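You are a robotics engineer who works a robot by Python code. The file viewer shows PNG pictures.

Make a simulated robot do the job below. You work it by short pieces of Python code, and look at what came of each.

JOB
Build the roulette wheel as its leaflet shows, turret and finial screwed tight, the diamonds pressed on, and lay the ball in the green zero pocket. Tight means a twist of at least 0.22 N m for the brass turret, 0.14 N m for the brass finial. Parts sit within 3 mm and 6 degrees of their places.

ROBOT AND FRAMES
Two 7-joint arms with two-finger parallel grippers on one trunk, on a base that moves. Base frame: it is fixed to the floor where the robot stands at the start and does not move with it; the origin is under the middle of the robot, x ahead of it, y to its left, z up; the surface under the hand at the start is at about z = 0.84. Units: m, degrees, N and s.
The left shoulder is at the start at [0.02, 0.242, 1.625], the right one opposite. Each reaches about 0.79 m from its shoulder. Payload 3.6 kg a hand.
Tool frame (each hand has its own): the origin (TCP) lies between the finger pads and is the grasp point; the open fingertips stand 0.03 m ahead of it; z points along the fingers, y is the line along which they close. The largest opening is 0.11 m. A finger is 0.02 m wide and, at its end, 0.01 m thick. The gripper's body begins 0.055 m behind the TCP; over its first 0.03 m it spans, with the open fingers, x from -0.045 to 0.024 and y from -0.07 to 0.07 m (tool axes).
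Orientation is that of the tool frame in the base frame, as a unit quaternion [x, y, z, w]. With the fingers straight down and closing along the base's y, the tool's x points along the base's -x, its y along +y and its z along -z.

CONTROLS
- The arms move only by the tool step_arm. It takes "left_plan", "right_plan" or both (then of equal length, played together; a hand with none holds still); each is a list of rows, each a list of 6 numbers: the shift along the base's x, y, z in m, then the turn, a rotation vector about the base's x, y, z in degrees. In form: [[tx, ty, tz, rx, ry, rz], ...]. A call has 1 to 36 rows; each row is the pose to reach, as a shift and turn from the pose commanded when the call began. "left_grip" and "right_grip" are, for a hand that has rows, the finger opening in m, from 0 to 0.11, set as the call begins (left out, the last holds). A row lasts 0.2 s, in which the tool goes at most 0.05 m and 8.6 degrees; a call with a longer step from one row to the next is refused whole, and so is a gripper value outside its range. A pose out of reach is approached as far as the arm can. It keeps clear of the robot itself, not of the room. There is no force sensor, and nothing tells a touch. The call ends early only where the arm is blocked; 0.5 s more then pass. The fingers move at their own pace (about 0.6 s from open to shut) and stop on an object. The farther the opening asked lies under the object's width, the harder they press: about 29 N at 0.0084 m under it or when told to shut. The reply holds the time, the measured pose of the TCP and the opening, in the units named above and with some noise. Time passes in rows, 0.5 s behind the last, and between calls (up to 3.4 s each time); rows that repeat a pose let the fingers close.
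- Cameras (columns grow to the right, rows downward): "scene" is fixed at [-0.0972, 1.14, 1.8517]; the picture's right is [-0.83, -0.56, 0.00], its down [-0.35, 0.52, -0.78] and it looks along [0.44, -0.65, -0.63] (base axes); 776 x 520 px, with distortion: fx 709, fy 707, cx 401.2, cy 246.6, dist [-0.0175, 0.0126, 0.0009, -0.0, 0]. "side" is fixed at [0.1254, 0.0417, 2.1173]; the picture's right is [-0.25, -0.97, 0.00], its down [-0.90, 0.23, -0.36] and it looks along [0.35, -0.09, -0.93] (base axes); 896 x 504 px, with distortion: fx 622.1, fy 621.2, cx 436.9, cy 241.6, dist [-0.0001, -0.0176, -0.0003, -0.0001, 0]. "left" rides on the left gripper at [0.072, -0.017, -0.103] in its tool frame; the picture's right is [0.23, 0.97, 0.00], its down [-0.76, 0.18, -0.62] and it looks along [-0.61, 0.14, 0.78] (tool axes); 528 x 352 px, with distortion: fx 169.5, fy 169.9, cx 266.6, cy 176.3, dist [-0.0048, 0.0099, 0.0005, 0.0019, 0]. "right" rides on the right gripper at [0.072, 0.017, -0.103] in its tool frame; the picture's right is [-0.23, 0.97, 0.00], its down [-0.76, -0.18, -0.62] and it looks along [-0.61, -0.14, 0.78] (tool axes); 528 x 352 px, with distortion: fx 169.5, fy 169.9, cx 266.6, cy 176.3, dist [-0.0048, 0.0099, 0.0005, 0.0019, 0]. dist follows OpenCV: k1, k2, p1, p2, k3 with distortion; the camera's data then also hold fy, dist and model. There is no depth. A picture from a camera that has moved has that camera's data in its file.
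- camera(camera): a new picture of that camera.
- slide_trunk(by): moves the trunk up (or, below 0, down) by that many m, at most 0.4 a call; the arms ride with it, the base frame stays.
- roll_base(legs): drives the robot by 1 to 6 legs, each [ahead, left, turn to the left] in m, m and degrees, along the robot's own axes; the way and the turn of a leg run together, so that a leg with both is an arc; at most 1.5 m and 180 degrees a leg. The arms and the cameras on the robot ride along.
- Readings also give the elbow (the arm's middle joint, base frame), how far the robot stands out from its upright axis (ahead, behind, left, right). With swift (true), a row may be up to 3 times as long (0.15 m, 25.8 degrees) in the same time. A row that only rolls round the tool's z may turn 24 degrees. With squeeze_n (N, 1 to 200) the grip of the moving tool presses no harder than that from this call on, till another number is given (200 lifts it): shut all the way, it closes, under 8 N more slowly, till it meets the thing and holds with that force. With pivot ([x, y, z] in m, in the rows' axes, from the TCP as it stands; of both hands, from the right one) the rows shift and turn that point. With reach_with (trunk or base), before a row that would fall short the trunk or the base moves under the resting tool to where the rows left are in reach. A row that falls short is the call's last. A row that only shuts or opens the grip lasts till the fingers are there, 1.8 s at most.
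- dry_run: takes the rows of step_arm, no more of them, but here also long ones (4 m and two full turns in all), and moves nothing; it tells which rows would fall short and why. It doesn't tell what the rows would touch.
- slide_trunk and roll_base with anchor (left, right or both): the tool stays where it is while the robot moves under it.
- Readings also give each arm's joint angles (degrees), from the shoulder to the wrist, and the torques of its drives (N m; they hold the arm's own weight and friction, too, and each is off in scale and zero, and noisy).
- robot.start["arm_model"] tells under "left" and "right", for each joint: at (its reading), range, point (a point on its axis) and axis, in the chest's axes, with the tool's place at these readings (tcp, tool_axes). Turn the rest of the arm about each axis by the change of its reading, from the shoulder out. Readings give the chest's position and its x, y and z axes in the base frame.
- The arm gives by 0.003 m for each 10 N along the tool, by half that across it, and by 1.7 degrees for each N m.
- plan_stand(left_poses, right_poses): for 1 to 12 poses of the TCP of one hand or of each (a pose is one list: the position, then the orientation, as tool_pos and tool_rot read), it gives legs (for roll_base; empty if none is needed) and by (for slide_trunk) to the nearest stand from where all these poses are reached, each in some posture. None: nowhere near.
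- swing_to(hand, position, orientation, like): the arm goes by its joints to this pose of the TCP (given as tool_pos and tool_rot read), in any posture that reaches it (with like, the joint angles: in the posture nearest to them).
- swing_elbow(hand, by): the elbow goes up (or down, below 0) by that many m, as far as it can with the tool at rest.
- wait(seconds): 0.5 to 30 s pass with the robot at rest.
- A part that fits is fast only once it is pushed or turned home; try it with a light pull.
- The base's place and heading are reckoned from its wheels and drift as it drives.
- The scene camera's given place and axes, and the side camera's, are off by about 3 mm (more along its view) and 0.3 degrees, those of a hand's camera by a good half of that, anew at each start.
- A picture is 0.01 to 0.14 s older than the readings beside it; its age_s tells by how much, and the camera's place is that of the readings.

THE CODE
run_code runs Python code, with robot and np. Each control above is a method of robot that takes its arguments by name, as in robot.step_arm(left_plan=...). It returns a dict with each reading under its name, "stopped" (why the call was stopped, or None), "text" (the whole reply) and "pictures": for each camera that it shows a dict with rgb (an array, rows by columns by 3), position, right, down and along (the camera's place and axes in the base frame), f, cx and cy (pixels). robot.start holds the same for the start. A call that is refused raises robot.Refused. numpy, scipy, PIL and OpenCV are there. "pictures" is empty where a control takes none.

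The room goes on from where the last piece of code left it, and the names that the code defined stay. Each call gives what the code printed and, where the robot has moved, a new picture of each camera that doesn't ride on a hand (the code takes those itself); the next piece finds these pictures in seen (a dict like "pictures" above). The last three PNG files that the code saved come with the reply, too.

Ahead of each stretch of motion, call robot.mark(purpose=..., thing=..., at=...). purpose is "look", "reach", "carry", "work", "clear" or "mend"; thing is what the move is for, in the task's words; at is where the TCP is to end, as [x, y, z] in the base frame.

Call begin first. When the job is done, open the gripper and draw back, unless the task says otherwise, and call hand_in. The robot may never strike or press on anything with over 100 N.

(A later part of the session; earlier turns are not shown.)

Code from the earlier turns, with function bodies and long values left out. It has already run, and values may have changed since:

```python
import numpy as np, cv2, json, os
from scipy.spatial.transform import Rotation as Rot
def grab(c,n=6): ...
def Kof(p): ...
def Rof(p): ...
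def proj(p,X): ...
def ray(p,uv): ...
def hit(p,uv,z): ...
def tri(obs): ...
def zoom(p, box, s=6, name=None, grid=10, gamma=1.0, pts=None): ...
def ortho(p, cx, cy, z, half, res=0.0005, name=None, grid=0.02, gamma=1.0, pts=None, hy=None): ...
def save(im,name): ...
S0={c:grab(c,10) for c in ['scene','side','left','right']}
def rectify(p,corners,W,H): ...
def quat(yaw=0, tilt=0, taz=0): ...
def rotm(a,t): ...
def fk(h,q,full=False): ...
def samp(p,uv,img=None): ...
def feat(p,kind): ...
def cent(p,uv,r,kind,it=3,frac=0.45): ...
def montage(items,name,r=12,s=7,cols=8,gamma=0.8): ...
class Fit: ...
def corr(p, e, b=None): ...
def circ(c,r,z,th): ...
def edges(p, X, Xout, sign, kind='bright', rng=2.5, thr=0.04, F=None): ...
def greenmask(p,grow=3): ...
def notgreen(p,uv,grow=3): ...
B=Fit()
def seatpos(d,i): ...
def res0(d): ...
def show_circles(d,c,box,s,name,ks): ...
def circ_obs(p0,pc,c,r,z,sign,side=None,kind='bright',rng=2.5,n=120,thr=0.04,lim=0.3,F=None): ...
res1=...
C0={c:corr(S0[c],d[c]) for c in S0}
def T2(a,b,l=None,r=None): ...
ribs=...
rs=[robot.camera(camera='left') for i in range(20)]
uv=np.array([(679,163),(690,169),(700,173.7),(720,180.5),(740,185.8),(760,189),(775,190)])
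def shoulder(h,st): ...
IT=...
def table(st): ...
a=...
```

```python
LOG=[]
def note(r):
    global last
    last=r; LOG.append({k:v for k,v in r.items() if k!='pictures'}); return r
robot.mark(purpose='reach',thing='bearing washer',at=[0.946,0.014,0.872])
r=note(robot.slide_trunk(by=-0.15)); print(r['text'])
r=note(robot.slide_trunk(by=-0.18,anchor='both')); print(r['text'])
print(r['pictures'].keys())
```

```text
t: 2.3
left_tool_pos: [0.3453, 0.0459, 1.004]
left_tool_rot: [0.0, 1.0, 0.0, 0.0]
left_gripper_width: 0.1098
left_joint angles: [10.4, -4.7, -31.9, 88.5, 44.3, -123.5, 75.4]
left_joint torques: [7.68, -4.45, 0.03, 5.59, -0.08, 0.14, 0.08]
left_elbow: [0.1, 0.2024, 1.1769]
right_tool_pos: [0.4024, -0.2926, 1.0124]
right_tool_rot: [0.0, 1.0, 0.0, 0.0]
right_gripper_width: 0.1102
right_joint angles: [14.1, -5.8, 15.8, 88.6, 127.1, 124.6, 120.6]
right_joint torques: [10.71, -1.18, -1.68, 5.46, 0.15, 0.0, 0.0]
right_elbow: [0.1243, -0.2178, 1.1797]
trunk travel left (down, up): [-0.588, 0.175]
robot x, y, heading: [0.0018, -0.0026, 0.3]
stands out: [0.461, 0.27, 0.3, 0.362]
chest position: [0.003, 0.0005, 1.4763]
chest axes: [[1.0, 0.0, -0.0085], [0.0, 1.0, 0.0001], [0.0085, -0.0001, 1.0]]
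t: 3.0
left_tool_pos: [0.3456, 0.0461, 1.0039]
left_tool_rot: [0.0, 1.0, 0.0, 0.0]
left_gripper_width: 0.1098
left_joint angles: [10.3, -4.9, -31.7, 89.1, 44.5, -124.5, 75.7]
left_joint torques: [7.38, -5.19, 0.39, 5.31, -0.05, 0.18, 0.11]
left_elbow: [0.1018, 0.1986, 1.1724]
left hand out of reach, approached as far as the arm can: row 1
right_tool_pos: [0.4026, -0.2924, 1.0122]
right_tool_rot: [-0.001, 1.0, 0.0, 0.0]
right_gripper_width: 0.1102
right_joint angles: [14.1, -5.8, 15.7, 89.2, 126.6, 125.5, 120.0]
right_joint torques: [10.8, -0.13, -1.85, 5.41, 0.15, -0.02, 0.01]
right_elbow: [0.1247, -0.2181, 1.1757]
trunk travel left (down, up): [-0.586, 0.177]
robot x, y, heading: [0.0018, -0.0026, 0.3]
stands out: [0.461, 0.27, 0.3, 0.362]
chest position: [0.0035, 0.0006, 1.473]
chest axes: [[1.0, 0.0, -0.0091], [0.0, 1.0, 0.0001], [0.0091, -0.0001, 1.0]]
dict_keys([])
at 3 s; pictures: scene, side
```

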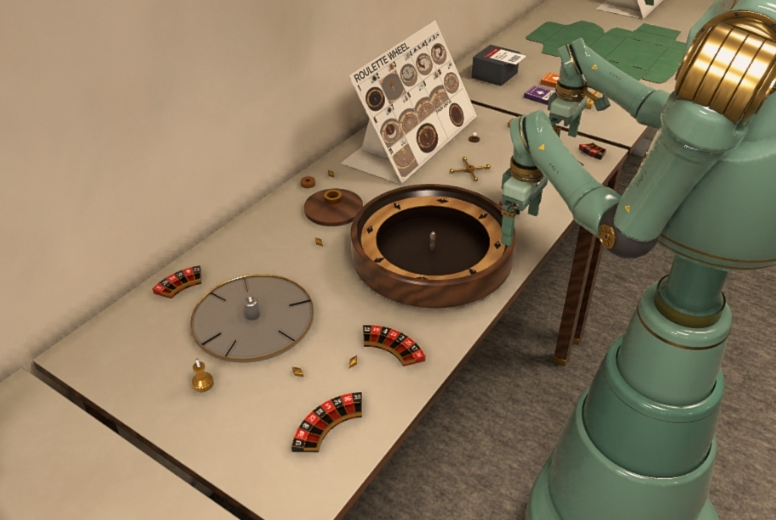

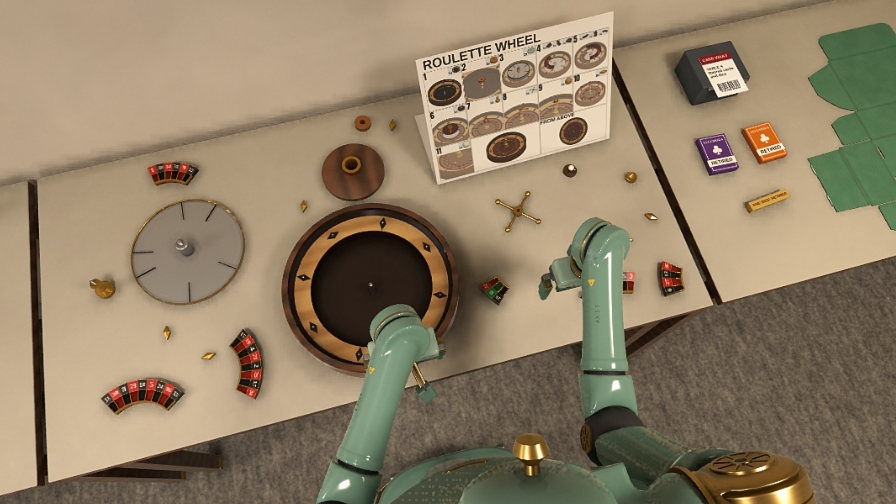

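```python
for lp in [[0,0,0.18],[0.03,0.1,0.18],[0.03,0.2,0.18]]:
    rows=[list(np.array(lp)*k/6)+[0,0,0] for k in range(1,7)]
    print(lp,robot.dry_run(left_plan=rows)['text'])
rows=[[0,0,0.03*k,0,0,0] for k in range(1,7)]
print(robot.dry_run(right_plan=rows)['text'])
S1={c:grab(c,8) for c in ['scene','side','left','right']}
for c in ['left','right']: print({k:v for k,v in S1[c].items() if k in('position','along','right')})
save(cv2.resize(S1['left']['rgb'],None,fx=2.5,fy=2.5,interpolation=cv2.INTER_CUBIC),'a.png')
save(cv2.resize(S1['right']['rgb'],None,fx=2.5,fy=2.5,interpolation=cv2.INTER_CUBIC),'b.png')
```

```text
[0, 0, 0.18] every row is in reach
[0.03, 0.1, 0.18] every row is in reach
[0.03, 0.2, 0.18] every row is in reach
every row is in reach
{'position': array([0.2736, 0.0287, 1.1069]), 'right': array([-0.22749268,  0.97377904,  0.0012052 ]), 'along': array([ 0.60704591,  0.1427846 , -0.78173386])}
{'position': array([ 0.3301, -0.2754,  1.1148]), 'right': array([ 0.22683278,  0.97393085, -0.00236234]), 'along': array([ 0.60670822, -0.14320161, -0.78191971])}
at 3 s; pictures: scene, side, a.png, b.png
```

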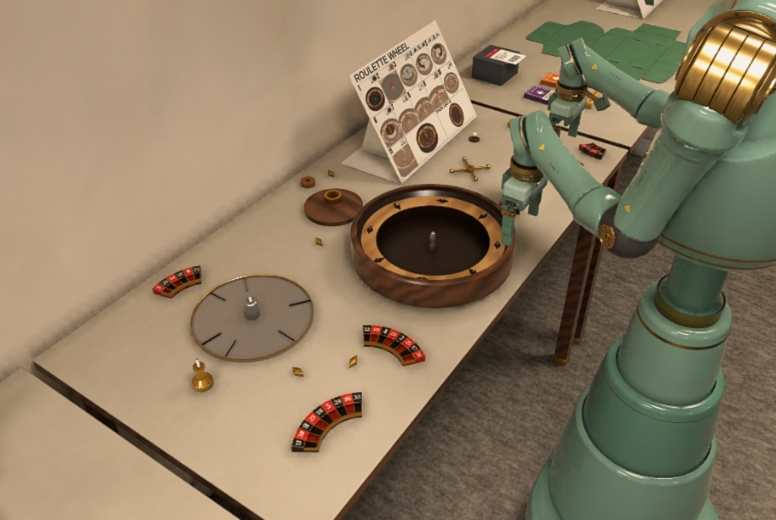

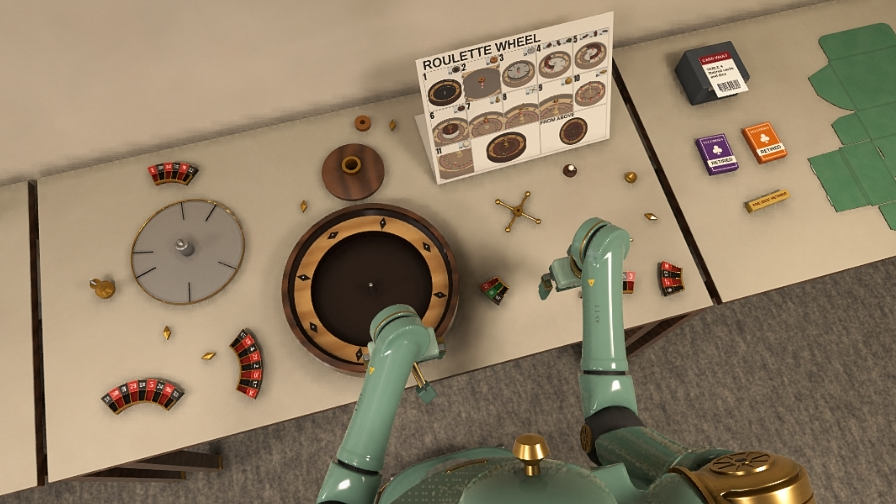

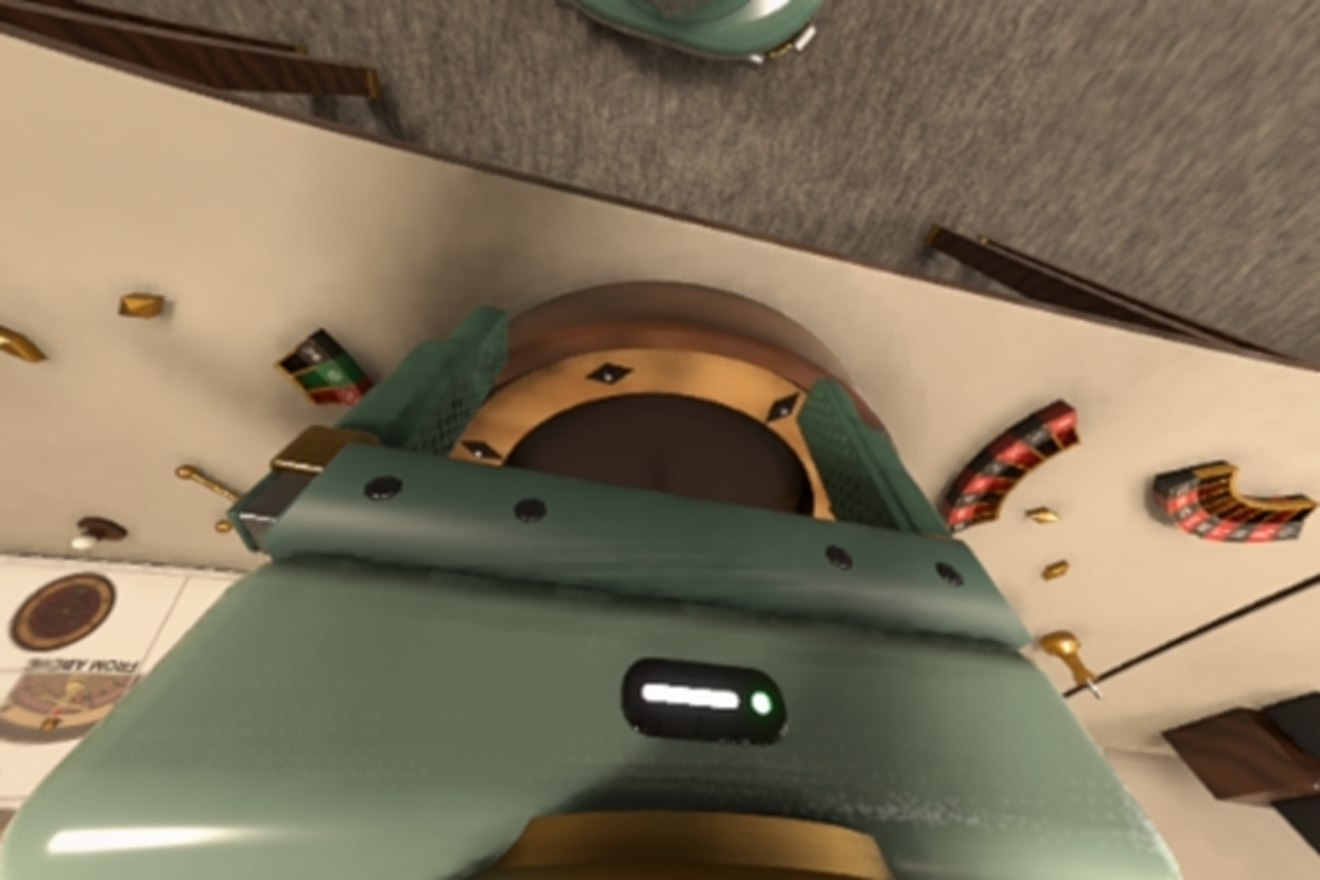

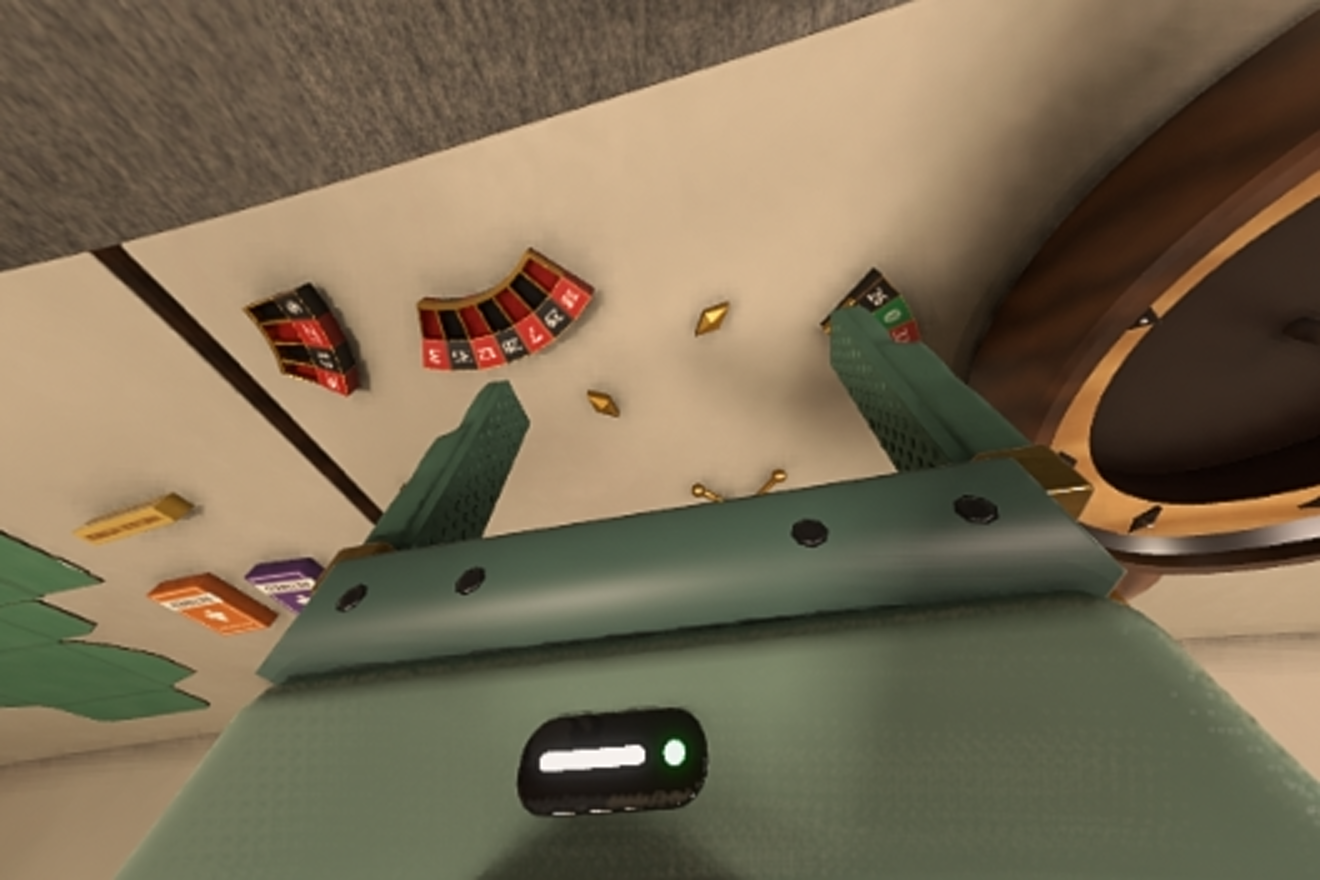

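```python
C1={c:corr(S1[c],B.v[c]) for c in S1}
a=ortho(C1['side'],0.88,0.1,0.839,0.2,res=0.001,grid=0.05,hy=0.75)
b=ortho(C1['scene'],0.88,0.1,0.839,0.2,res=0.001,grid=0.05,hy=0.75)
save(np.vstack([a,b]),'a.png')
for n,a_,b_ in [('TL',(415.0,59.5),(348.5,75)),('TR',(613.3,10.5),(435,20)),('BR',(609,138.3),(476.5,115.5)),('BL',(437.3,184.3),(400.5,182.7))]: print(n,T2(a_,b_))
print(hit(C1['scene'],[(340,162.5)],0.84))
zoom(S1['right'],(90,90,260,180),8,'b.png',grid=10,gamma=0.7)
zoom(S1['left'],(30,100,170,180),10,'c.png',grid=10,gamma=0.7)
```

```text
TL (array([ 0.8949, -0.1111,  1.1036]), np.float64(0.08))
TR (array([ 0.9107, -0.5324,  1.1024]), np.float64(0.21))
BR (array([ 0.759 , -0.536 ,  0.8448]), np.float64(0.16))
BL (array([ 0.7461, -0.1167,  0.8432]), np.float64(0.49))
[[ 0.93848621 -0.11135157  0.84      ]]
at 3 s; pictures: a.png, b.png, c.png
```

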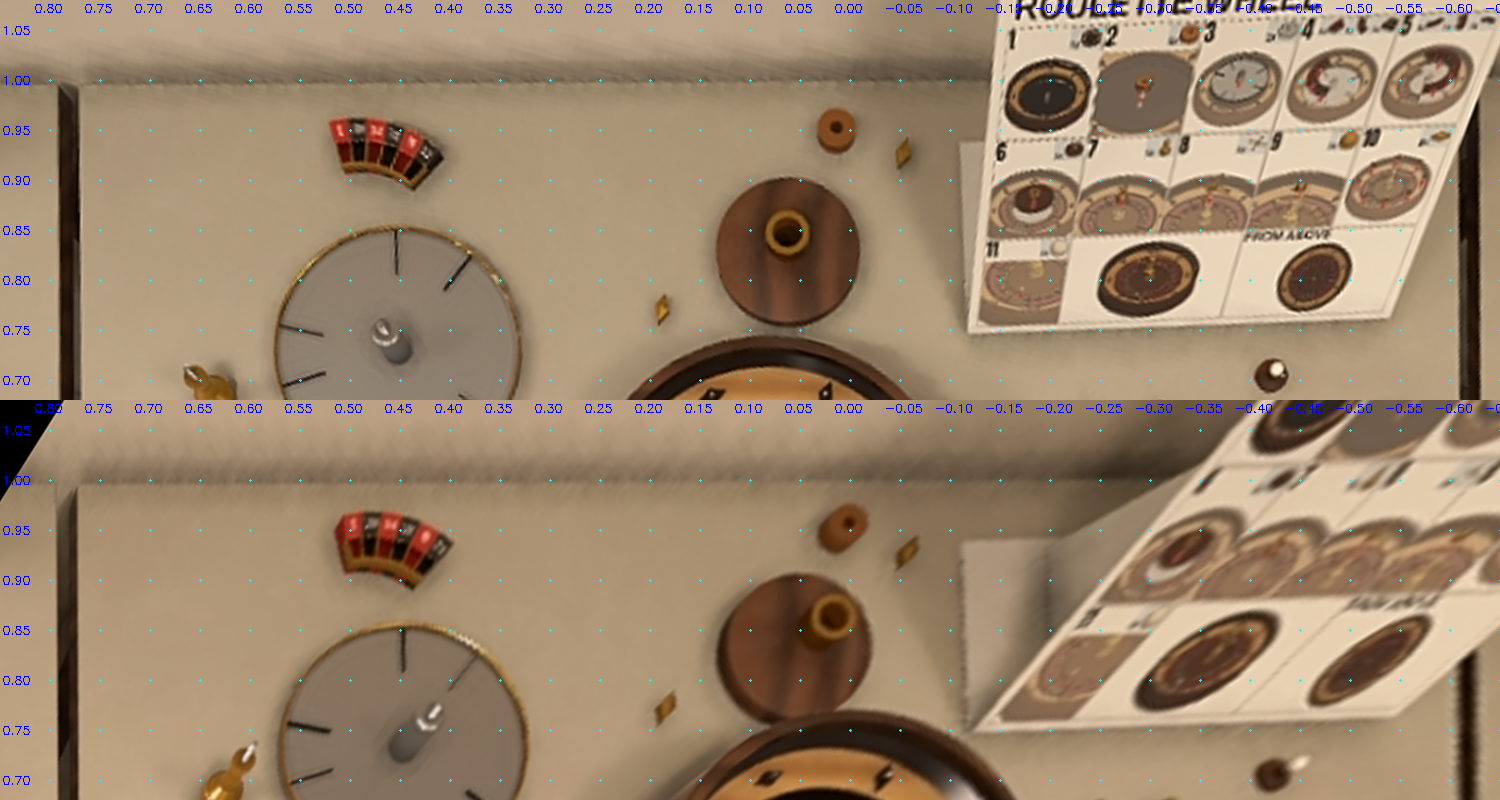

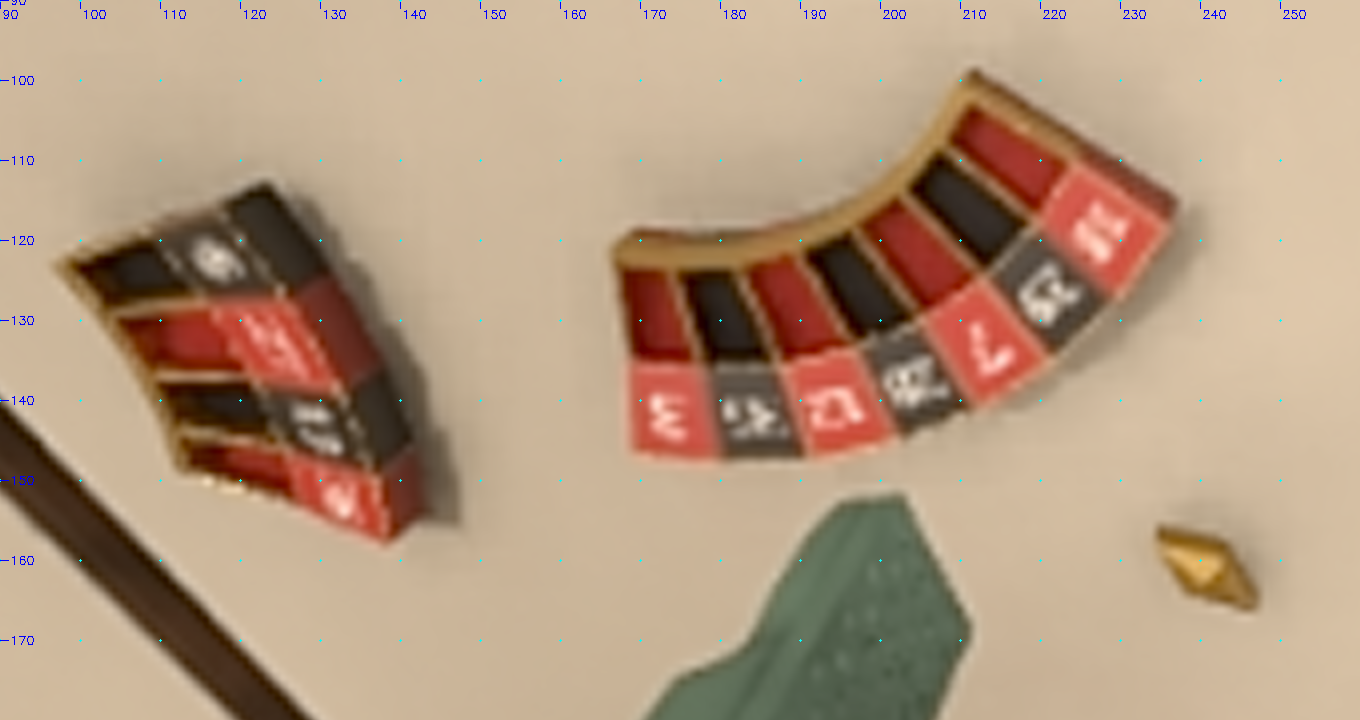

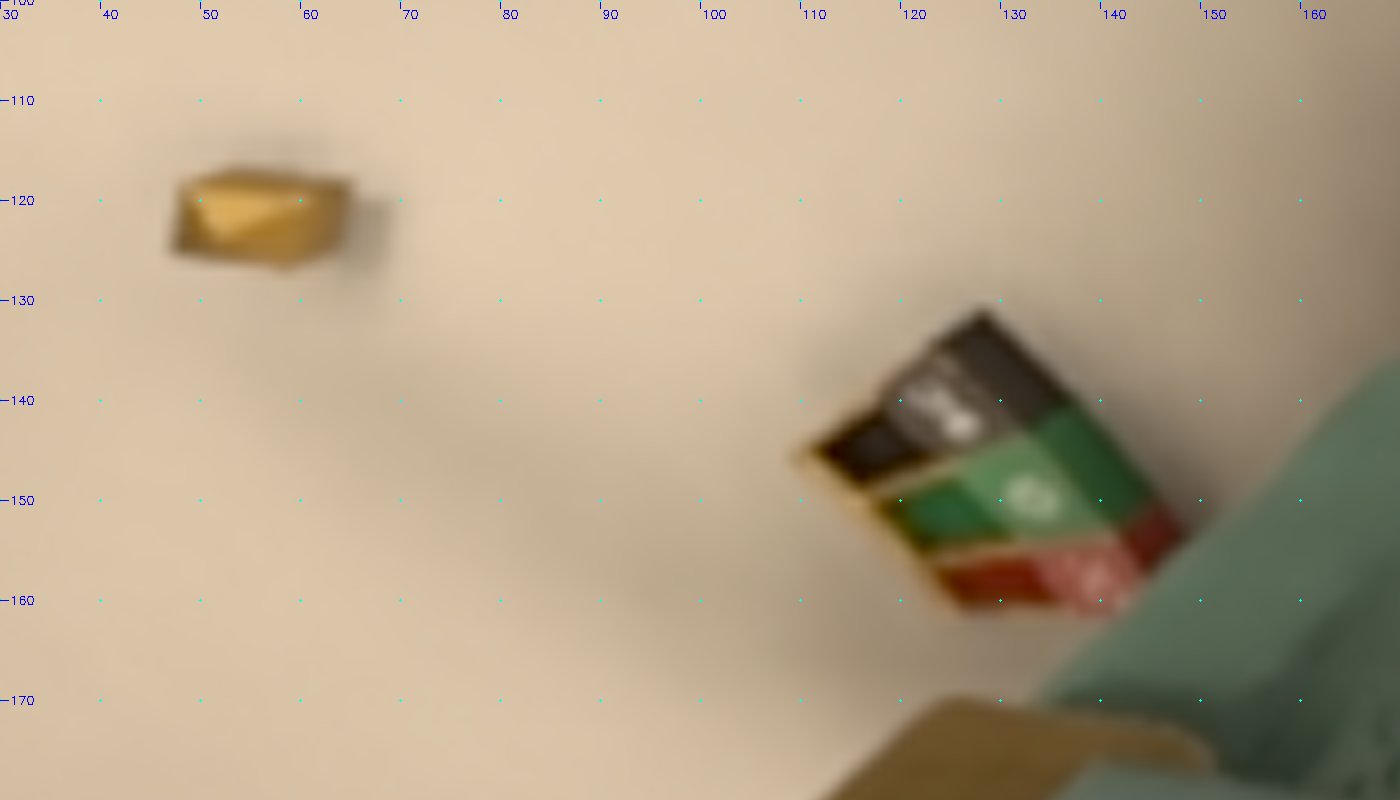

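```python
def nomcam(h):
    s=1 if h=='right' else -1
    al=np.array([-0.60685,-0.14280*s,0.78190]); rt=np.array([-0.2273*s,0.9738,0.0])
    al/=np.linalg.norm(al); rt-=al*(rt@al); rt/=np.linalg.norm(rt)
    return np.array([0.072,0.0174*s,-0.103]),np.array([rt,np.cross(al,rt),al])
def toolcam(p,h,e=np.zeros(6)):
    q=dict(p); pos,R=nomcam(h); q['position']=pos; q['right'],q['down'],q['along']=R
    return corr(q,e)
T=[]
for h in ['left','right']:
    f=(S0[h]['rgbf']*10+S1[h]['rgbf']*8)/18
    for sy in [-1,1]:
        X=np.array([[0.01,sy*0.065,0.03],[0.01,sy*0.055,0.03],[-0.01,sy*0.055,0.03],[-0.01,sy*0.055,0.01],[0.01,sy*0.055,0.01],[0.01,sy*0.055,-0.01],[-0.01,sy*0.055,-0.01]])
        uv=proj(toolcam(S0[h],h),X); print(h,sy,uv[:3].round(1).tolist(),proj(toolcam(S0[h],h,B.v[h]),X)[:3].round(1).tolist())
        c=uv[1]
        T.append(zoom(S0[h] if (h,sy) in[('right',1),('left',1),('left',-1)] else S1[h],(round(c[0])-25,round(c[1])-12,round(c[0])+25,round(c[1])+38),13,grid=5,gamma=0.7,pts=uv))
save(np.vstack([np.hstack(T[:2]),np.hstack(T[2:])]),'a.png')
```

```text
left -1 [[190.7, 120.8], [203.5, 123.6], [203.5, 145.3]] [[191.0, 122.2], [203.5, 124.9], [203.4, 145.9]]
left 1 [[339.6, 153.0], [329.4, 150.8], [320.1, 168.4]] [[335.9, 153.2], [325.9, 151.1], [317.0, 168.3]]
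right -1 [[193.9, 153.0], [204.0, 150.8], [213.3, 168.4]] [[192.6, 152.0], [203.0, 149.8], [212.6, 167.9]]
right 1 [[343.0, 120.6], [330.0, 123.4], [330.0, 145.2]] [[346.6, 118.9], [333.1, 121.8], [332.8, 144.3]]
at 3 s; pictures: a.png
```

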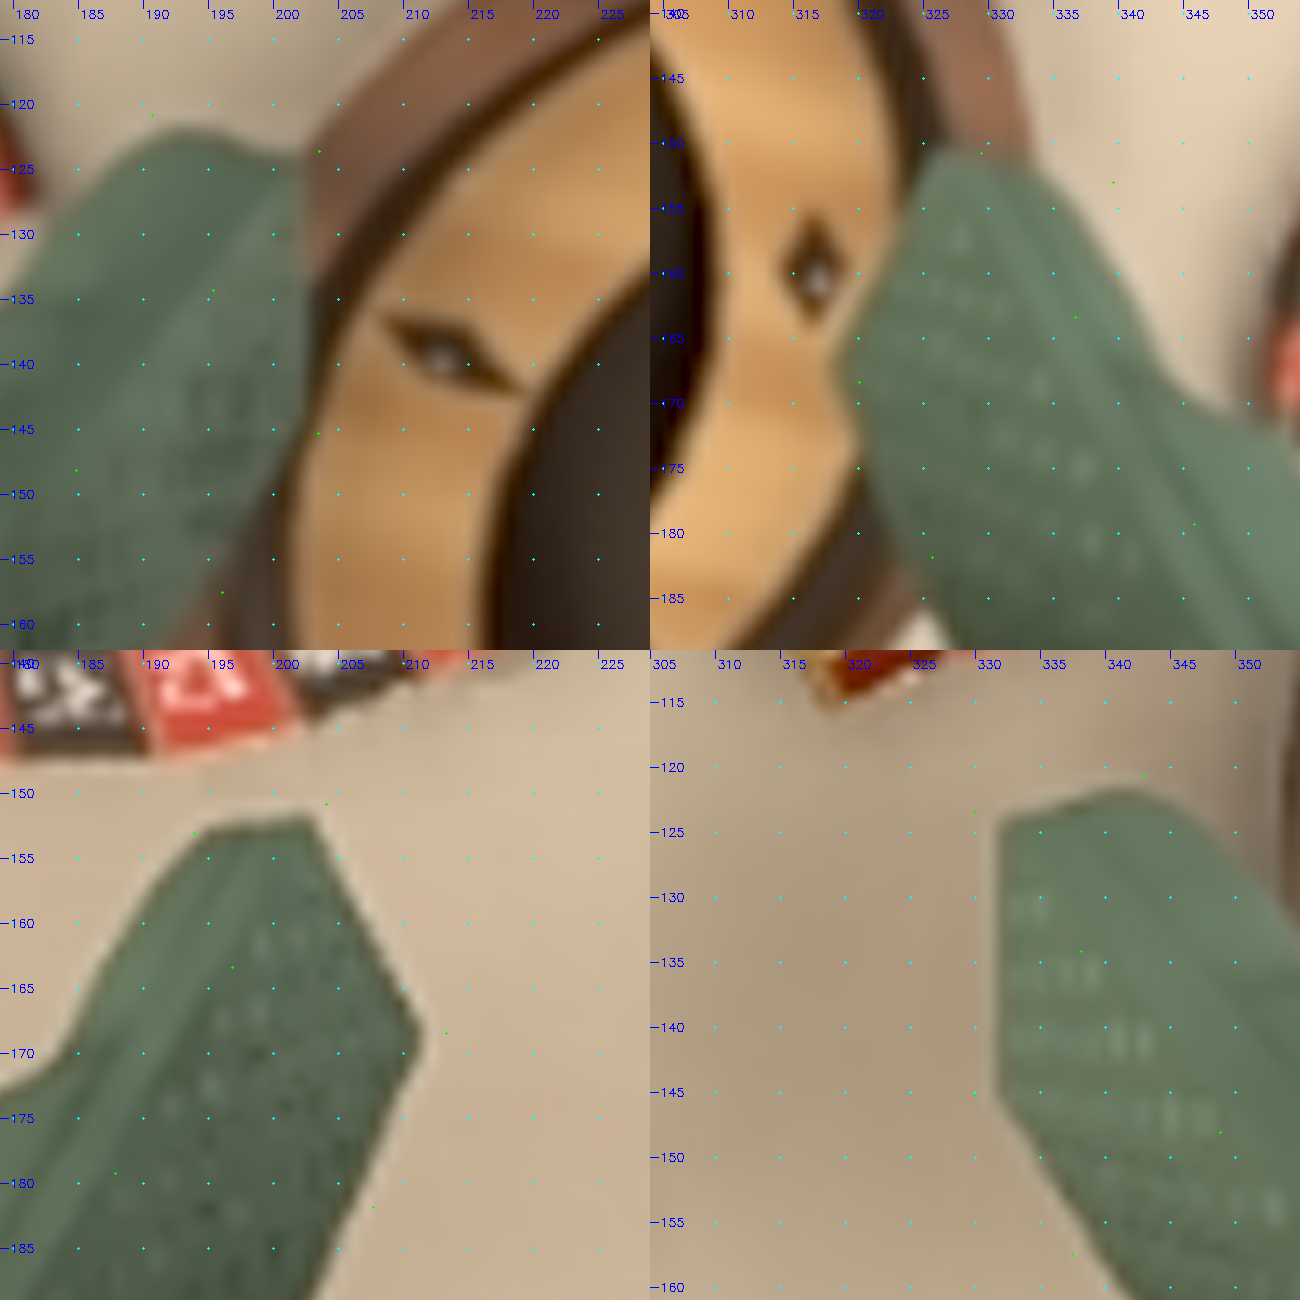

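```python
FO={'left':[(-1,1,(202.3,124.2)),(-1,-1,(202.9,143.8)),(1,1,(325.8,150.3)),(1,-1,(318.0,166.7))],
    'right':[(-1,1,(202.9,151.6)),(-1,-1,(211.6,168.6)),(1,1,(331.7,124.0)),(1,-1,(331.7,145.2))]}
B.add('pad',[0.0095,0.055,0.030],[0.0005,0.0004,0.0004])
def resF(d):
    out=[]
    for h in FO:
        pc=toolcam(S0[h],h,d[h])
        for sy,sx,uv in FO[h]: out.append((proj(pc,[sx*d['pad'][0],sy*d['pad'][1],d['pad'][2]])-uv)/0.4)
    return out
d=B.solve(lambda d:res1(d)+resF(d))
for k in ['left','right','pad','bc','seat','c_in','c_out','c_top','d5','d3']: print(k,d[k].round(4),B.sd[k].round(4))
print(np.round(np.array(resF(d))*.4,2).tolist())
C0={c:corr(S0[c],d[c]) for c in S0}; C1={c:corr(S1[c],B.v[c]) for c in S1}

from scipy.spatial.transform import Slerp
cmd={}
def meas(h,r=None):
    r=r or last; return np.array(r[h+'_tool_pos'],float),Rot.from_quat(r[h+'_tool_rot'])
def sync():
    for h in ['left','right']: cmd[h]=meas(h)
sync()
def yawof(R):
    y=R.as_matrix()[:,1]; return np.degrees(np.arctan2(-y[0],y[1]))
def path(p0,R0,wps,v=0.2,w=35.,blend=0.03,vend=None):
    # wps: list of (pos,Rot or None); returns dense pose lists with a time law
    Ps=[np.array(p0,float)];Rs=[R0]
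    for p_,R_ in wps: Ps.append(np.array(p_,float)); Rs.append(Rs[-1] if R_ is None else R_)
    pts=[];rs=[]
    for i in range(len(Ps)-1):
        rv=(Rs[i+1]*Rs[i].inv()).as_rotvec(); L=max(np.linalg.norm(Ps[i+1]-Ps[i]),np.degrees(np.linalg.norm(rv))/w*v)
        n=max(2,int(np.ceil(L/0.001)))
        for t in np.arange(n)/n: pts.append(Ps[i]+(Ps[i+1]-Ps[i])*t); rs.append((Rot.from_rotvec(rv*t)*Rs[i]).as_quat())
    pts.append(Ps[-1]); rs.append(Rs[-1].as_quat()); pts=np.array(pts); rs=np.array(rs)
    for i in range(1,len(rs)):
        if rs[i]@rs[i-1]<0: rs[i]*=-1
    N=len(pts); k=int(blend/0.001); cs=np.vstack([np.zeros(7),np.cumsum(np.c_[pts,rs],0)]); out=np.zeros((N,7))
    for i in range(N):
        m=min(k,i,N-1-i); out[i]=(cs[i+m+1]-cs[i-m])/(2*m+1)
    return out,(N-1)*0.001
def rows_for(h,wps,v=0.2,w=35.,blend=0.03,n=None):
    p0,R0=cmd[h]; out,L=path(p0,R0,wps,v,w,blend)
    n0=max(2,int(np.ceil(L/(v*0.2)+1.5))); n=max(n or 0,n0)
    sp=np.minimum(1,np.minimum((np.arange(n)+1)/2.0,(n-np.arange(n))/3.0)); s=np.cumsum(sp)/sp.sum()
    rows=[]
    for t in s:
        x=t*(len(out)-1); i=min(int(x),len(out)-2); o=out[i]+(out[i+1]-out[i])*(x-i)
        rows.append(list(o[:3]-p0)+list(np.degrees((Rot.from_quat(o[3:])*R0.inv()).as_rotvec())))
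    return [[float(a) for a in r] for r in rows]
def status(r=None,hs=('left','right')):
    r=r or last
    for h in hs:
        p,R=meas(h,r); e=(p-cmd[h][0])*1000; er=np.degrees((R*cmd[h][1].inv()).as_rotvec())
        print(h,'pos',p.round(4),'yaw %.1f'%yawof(R),'err mm',e.round(1),'deg',er.round(2),'w',r[h+'_gripper_width'],'\n   q',r[h+'_joint angles'],'elbow',r[h+'_elbow'],'\n   tq',r[h+'_joint torques'])
    ex=[l for l in r['text'].split('\n') if not any(l.startswith(k) for k in ['left_','right_','t:','trunk','robot x','stands','chest'])]
    print('t',r['t'],'stopped',r['stopped'],ex,'chest',r['chest position'])
def send(rows,grips={},dry=False,quiet=False,**kw):
    a={h+'_plan':rw for h,rw in rows.items()}
    if dry: r=robot.dry_run(**a); print('dry:',r['text']); return r
    for h,g in grips.items():
        if g is not None: a[h+'_grip']=float(g)
    r=note(robot.step_arm(**a,**kw))
    short=('out of reach' in r['text']) or bool(r['stopped'])
    for h,rw in rows.items():
        p0,R0=cmd[h]; cmd[h]=(p0+np.array(rw[-1][:3]),Rot.from_rotvec(np.radians(rw[-1][3:]))*R0)
    LOG[-1]['cmd']={h:cmd[h] for h in cmd}
    if not quiet or short: status(r,list(rows))
    if short: print('!!! SHORT'); raise RuntimeError('short')
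    return r
def go(left=None,right=None,lg=None,rg=None,v=0.2,w=35.,blend=0.03,dry=False,check=True,hold=0,quiet=False,**kw):
    W_={h:x for h,x in [('left',left),('right',right)] if x is not None}
    n=max(len(rows_for(h,x,v,w,blend)) for h,x in W_.items())
    rows={h:rows_for(h,x,v,w,blend,n) for h,x in W_.items()}
    for h in rows: rows[h]+=[rows[h][-1]]*hold
    assert n+hold<=36,n
    if dry or check:
        r=robot.dry_run(**{h+'_plan':rw for h,rw in rows.items()})
        if dry: print('dry:',n,r['text']); return r
        if 'every row is in reach' not in r['text']: print('NOT MOVED:',r['text']); raise RuntimeError('dry')
    return send(rows,{'left':lg,'right':rg},quiet=quiet,**kw)
def grip(h,g,**kw): return send({h:[[0]*6]},{h:g},**kw)
go(left=[([0.36,0.30,1.19],quat(20))],right=[([0.41,-0.29,1.19],quat(0))],dry=True)
```

```text
left [ 0.0019  0.0015 -0.0036  0.0014 -0.0009  0.0022] [0.0003 0.0004 0.001  0.0016 0.0014 0.0012]
right [ 0.0001 -0.0014  0.0037 -0.0036  0.0001 -0.0006] [0.0002 0.0004 0.001  0.0015 0.0011 0.001 ]
pad [0.0094 0.0551 0.03  ] [0.0001 0.0003 0.0004]
bc [0.5314 0.0794] [0.0008 0.0005]
seat [ 0.142   0.8897 -0.3898] [0.0003 0.0014 0.0016]
c_in [0.125  0.8863] [0.0002 0.0013]
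c_out [0.1582 0.8905] [0.0004 0.0014]
c_top [0.1789 0.9107] [0.0004 0.0014]
d5 [ 0.4469 -0.2721  0.8413] [0.0009 0.0007 0.0019]
d3 [0.5564 0.5133 0.842 ] [0.0012 0.0014 0.0016]
[[0.48, 0.02], [-0.08, 0.29], [-0.01, 0.11], [-0.52, -0.01], [-0.33, 0.18], [0.01, 0.0], [0.19, -0.13], [0.03, -0.41]]
dry: 10 every row is in reach
at 3 s; pictures: scene, side
```

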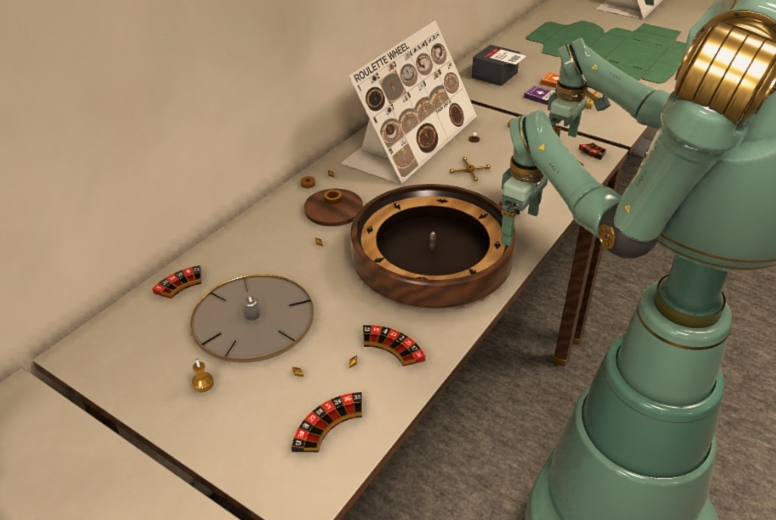

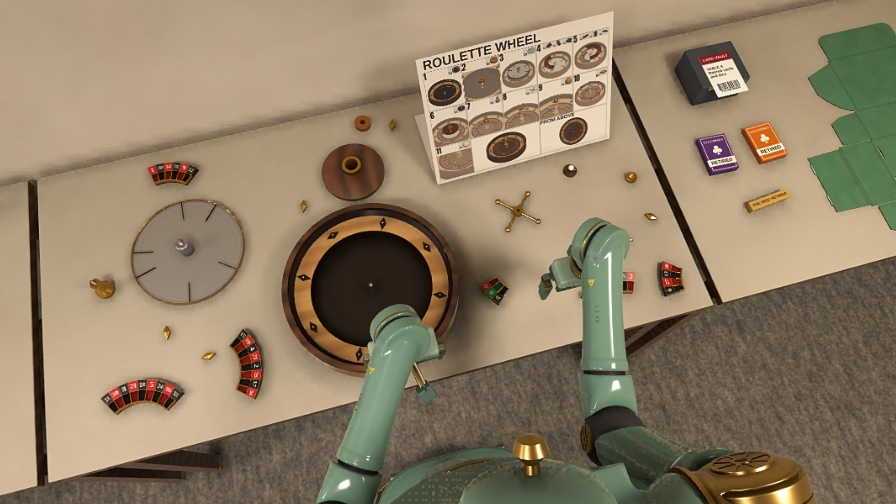

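```python
go(left=[([0.33,0.36,1.18],quat(50))],right=[([0.40,-0.30,1.18],quat(0))],lg=0.06,rg=0.075)
S2={c:grab(c,6) for c in ['left','right']}
r=note(robot.slide_trunk(by=-0.178)); sync(); status()
print(r['chest axes'],r['stands out'],r['trunk travel left (down, up)'])
```

```text
left pos [0.3287 0.3597 1.1795] yaw 50.1 err mm [-1.3 -0.3 -0.5] deg [-0.06 -0.15  0.05] w 0.0605 
   q [21.2, 68.7, -30.6, 122.0, 106.3, -114.1, 128.4] elbow [0.0929, 0.5262, 1.3631] 
   tq [6.48, 8.5, 6.24, 2.26, 0.08, 0.1, 0.12]
right pos [ 0.4003 -0.2984  1.1784] yaw 0.1 err mm [ 0.3  1.6 -1.6] deg [0.   0.   0.11] w 0.0753 
   q [26.3, 35.0, -19.0, 109.3, 150.3, 165.0, 134.7] elbow [0.1627, -0.4122, 1.2498] 
   tq [11.3, 3.33, 3.9, 3.48, 0.16, 0.01, -0.07]
t 6.3 stopped None ["left joints allow a turn about the tool's z of: [320.0, -40.0]", "right joints allow a turn about the tool's z of: [30.0, -320.0]"] chest [0.0043, -0.0004, 1.4742]
left pos [0.3292 0.3603 1.0016] yaw 50.0 err mm [0. 0. 0.] deg [0. 0. 0.] w 0.0605 
   q [36.6, 77.9, -48.5, 126.1, 103.8, -101.0, 126.3] elbow [0.1087, 0.5404, 1.2289] 
   tq [5.94, 7.16, 5.75, 0.97, -0.08, 0.16, 0.09]
right pos [ 0.4003 -0.2994  1.002 ] yaw 0.1 err mm [0. 0. 0.] deg [0. 0. 0.] w 0.0753 
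   q [27.1, 38.1, -19.0, 114.5, 154.8, 163.7, 139.6] elbow [0.1686, -0.429, 1.0747] 
   tq [10.13, 3.75, 3.89, 3.22, 0.02, -0.07, -0.05]
t 9.1 stopped None [] chest [0.0241, -0.0002, 1.2956]
[[0.9977, 0.0, -0.0681], [0.0, 1.0, -0.0001], [0.0681, 0.0001, 0.9977]] [0.459, 0.27, 0.614, 0.503] [-0.408, 0.355]
at 9 s; pictures: scene, side
```

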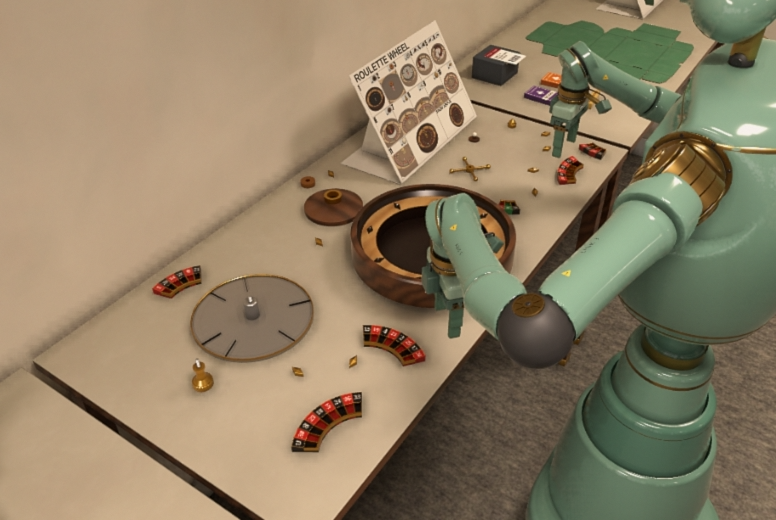

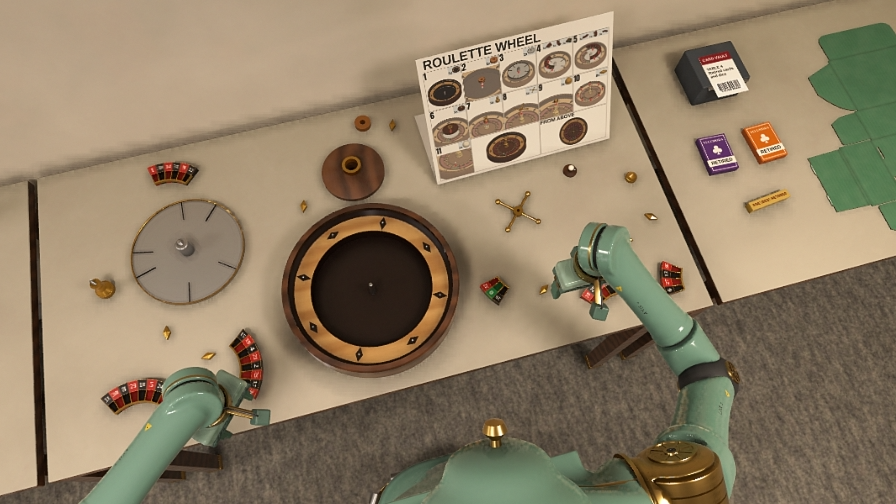

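```python
S3={c:grab(c,8) for c in ['scene','side','left','right']}
p=corr(S3['scene'],B.v['scene'])
th=np.linspace(0,2*np.pi,120)
im=zoom(p,(570,220,776,470),5,grid=10,gamma=0.7)
def draw(im,uv,box,s,col):
    for q in uv: cv2.circle(im,(int(round((q[0]-box[0])*s)),int(round((q[1]-box[1])*s))),1,col,-1)
box=(570,220)
ch=np.array(last['chest position']);A=np.array(last['chest axes']).T
draw(im,proj(p,ch+circ([0,0],0.15,-0.35,th)@A.T),box,5,(255,0,0))
draw(im,proj(p,circ([0,0],0.085,0.80,th)),box,5,(255,255,0))
draw(im,proj(p,circ([0,0],0.062,0.84,th)),box,5,(255,0,255))
save(im,'a.png')
save(cv2.resize(S3['left']['rgb'],None,fx=2.5,fy=2.5,interpolation=cv2.INTER_CUBIC),'b.png')
print(hit(corr(S3['side'],B.v['side']),[(60,478),(260,429.5),(470,378),(700,307)],0.839).round(3))
zoom(S3['side'],(240,330,500,450),5,'c.png',grid=10)
```

```text
[[ 0.322  0.744  0.839]
 [ 0.314  0.356  0.839]
 [ 0.306 -0.071  0.839]
 [ 0.326 -0.581  0.839]]
at 9 s; pictures: a.png, b.png, c.png
```

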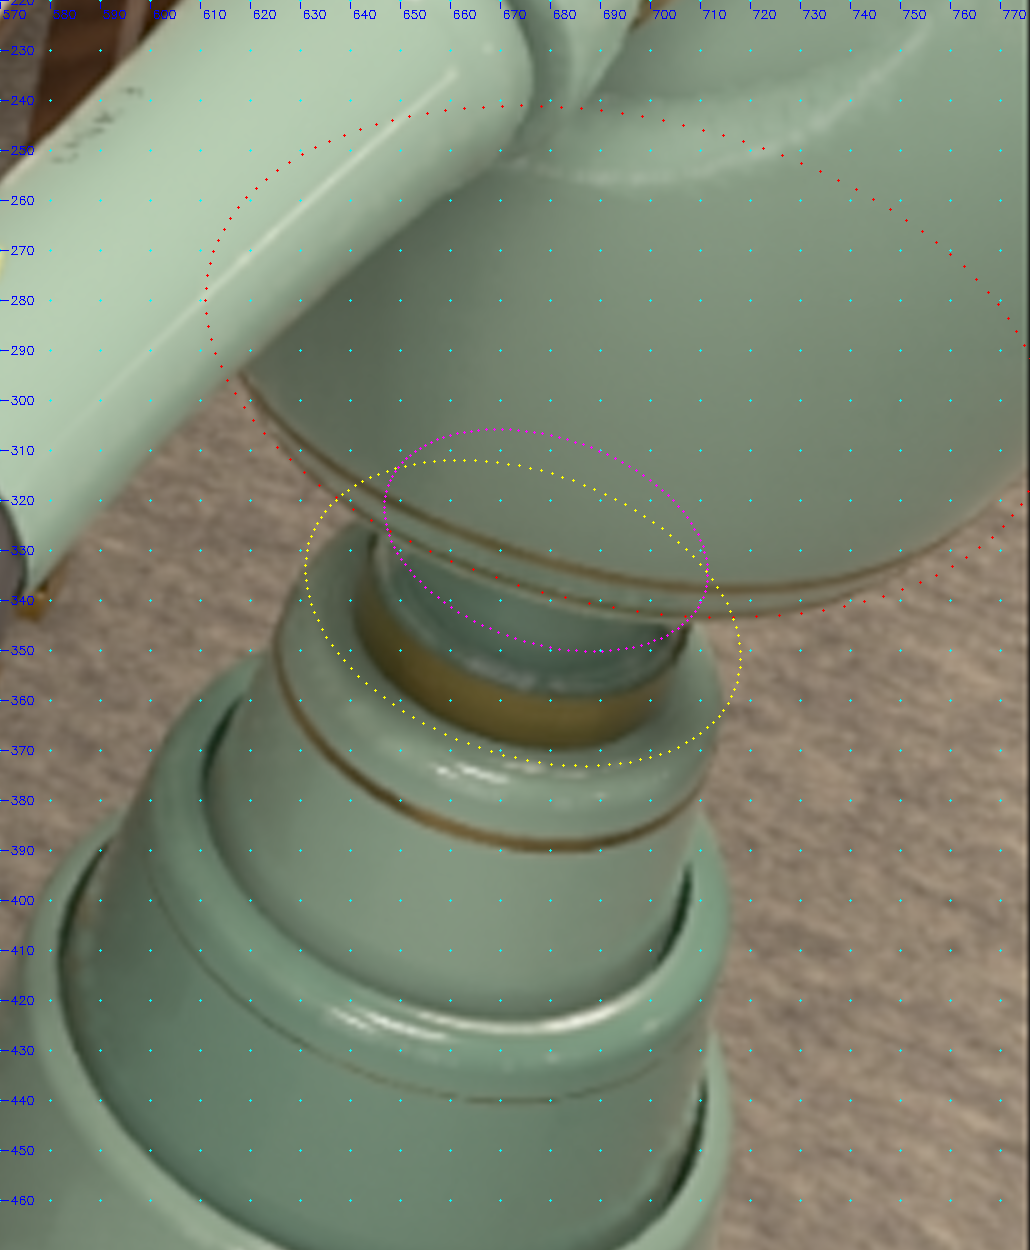

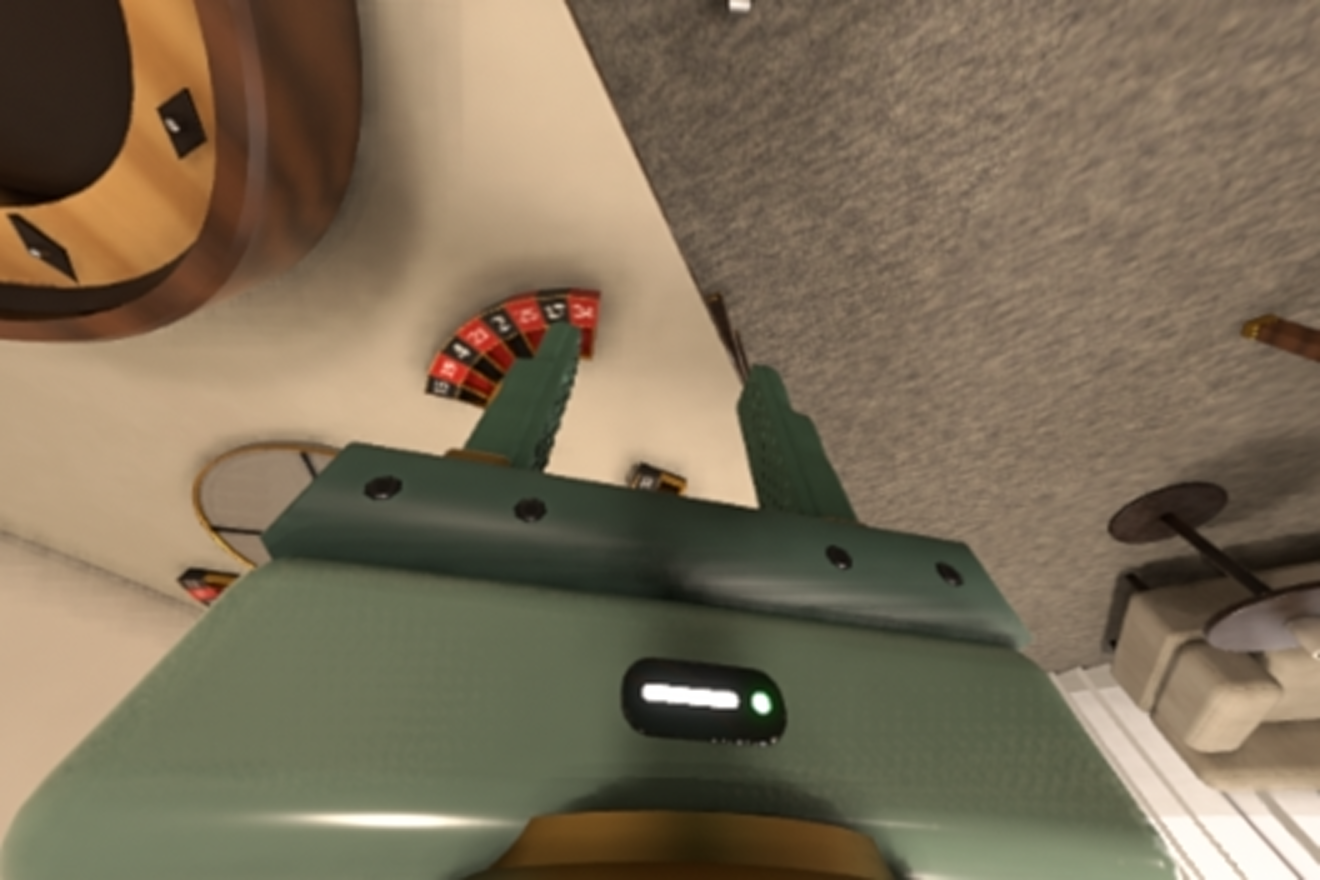

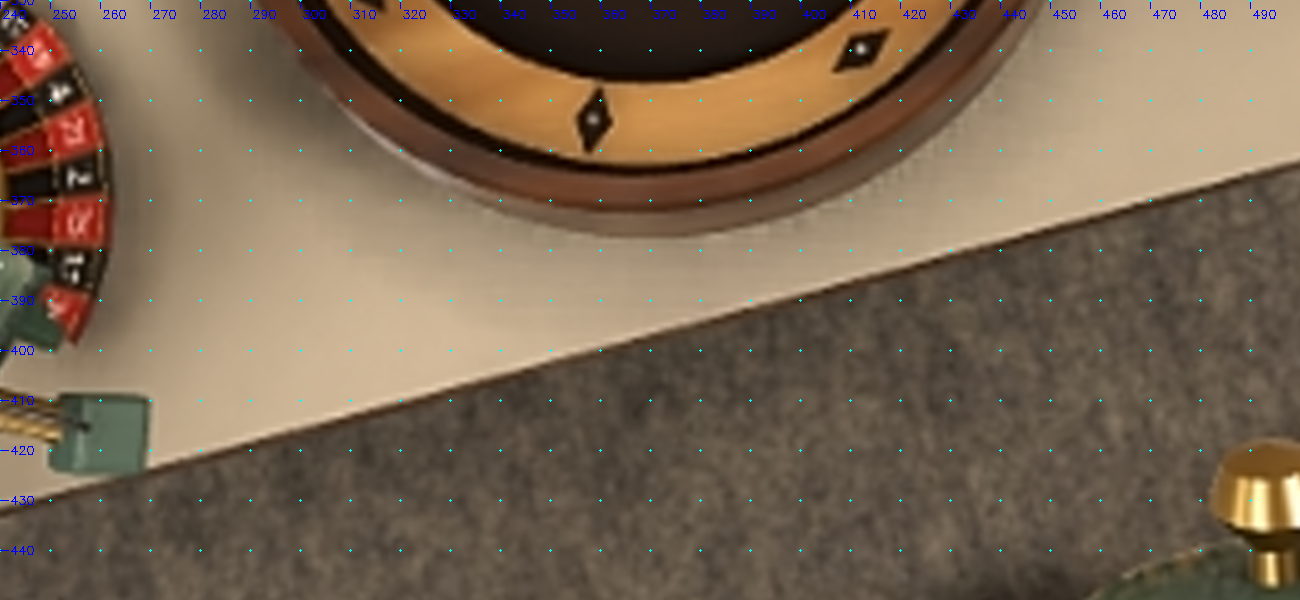

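```python
def leg_to(x,y,hd):
    x0,y0,h0=last['robot x, y, heading']; t=np.radians(hd-h0)
    dloc=rotm([0,0,1],-np.radians(h0))@np.array([x-x0,y-y0,0])
    a=rotm([0,0,1],-t/2)@dloc/np.sinc(t/2/np.pi)
    return [float(a[0]),float(a[1]),float(hd-h0)]
lg_=leg_to(0.198,0.05,-52); print(lg_)
r=note(robot.roll_base(legs=[lg_])); sync(); status(); print(r['robot x, y, heading'],r['chest axes'],r['pictures'].keys())
```

```text
[0.15909976502862877, 0.1376112177003117, -52.3]
left pos [0.678  0.0034 1.0009] yaw -2.6 err mm [0. 0. 0.] deg [0. 0. 0.] w 0.0605 
   q [36.5, 77.8, -48.6, 126.0, 103.7, -101.0, 126.3] elbow [0.6897, 0.29, 1.2309] 
   tq [5.81, 8.2, 6.22, 1.45, -0.08, 0.19, 0.08]
right pos [ 0.1965 -0.4515  1.0008] yaw -52.7 err mm [0. 0. 0.] deg [0. 0. 0.] w 0.0753 
   q [27.0, 38.1, -19.0, 114.5, 154.8, 163.7, 139.6] elbow [-0.0478, -0.343, 1.0708] 
   tq [10.84, 4.39, 3.33, 3.62, 0.06, 0.0, 0.0]
t 11.9 stopped None [] chest [0.2071, 0.0281, 1.2942]
[0.1914, 0.0432, -52.7] [[0.6043, -0.7938, -0.068], [0.7956, 0.6058, -0.0001], [0.0413, -0.0541, 0.9977]] dict_keys([])
at 12 s; pictures: scene, side
```

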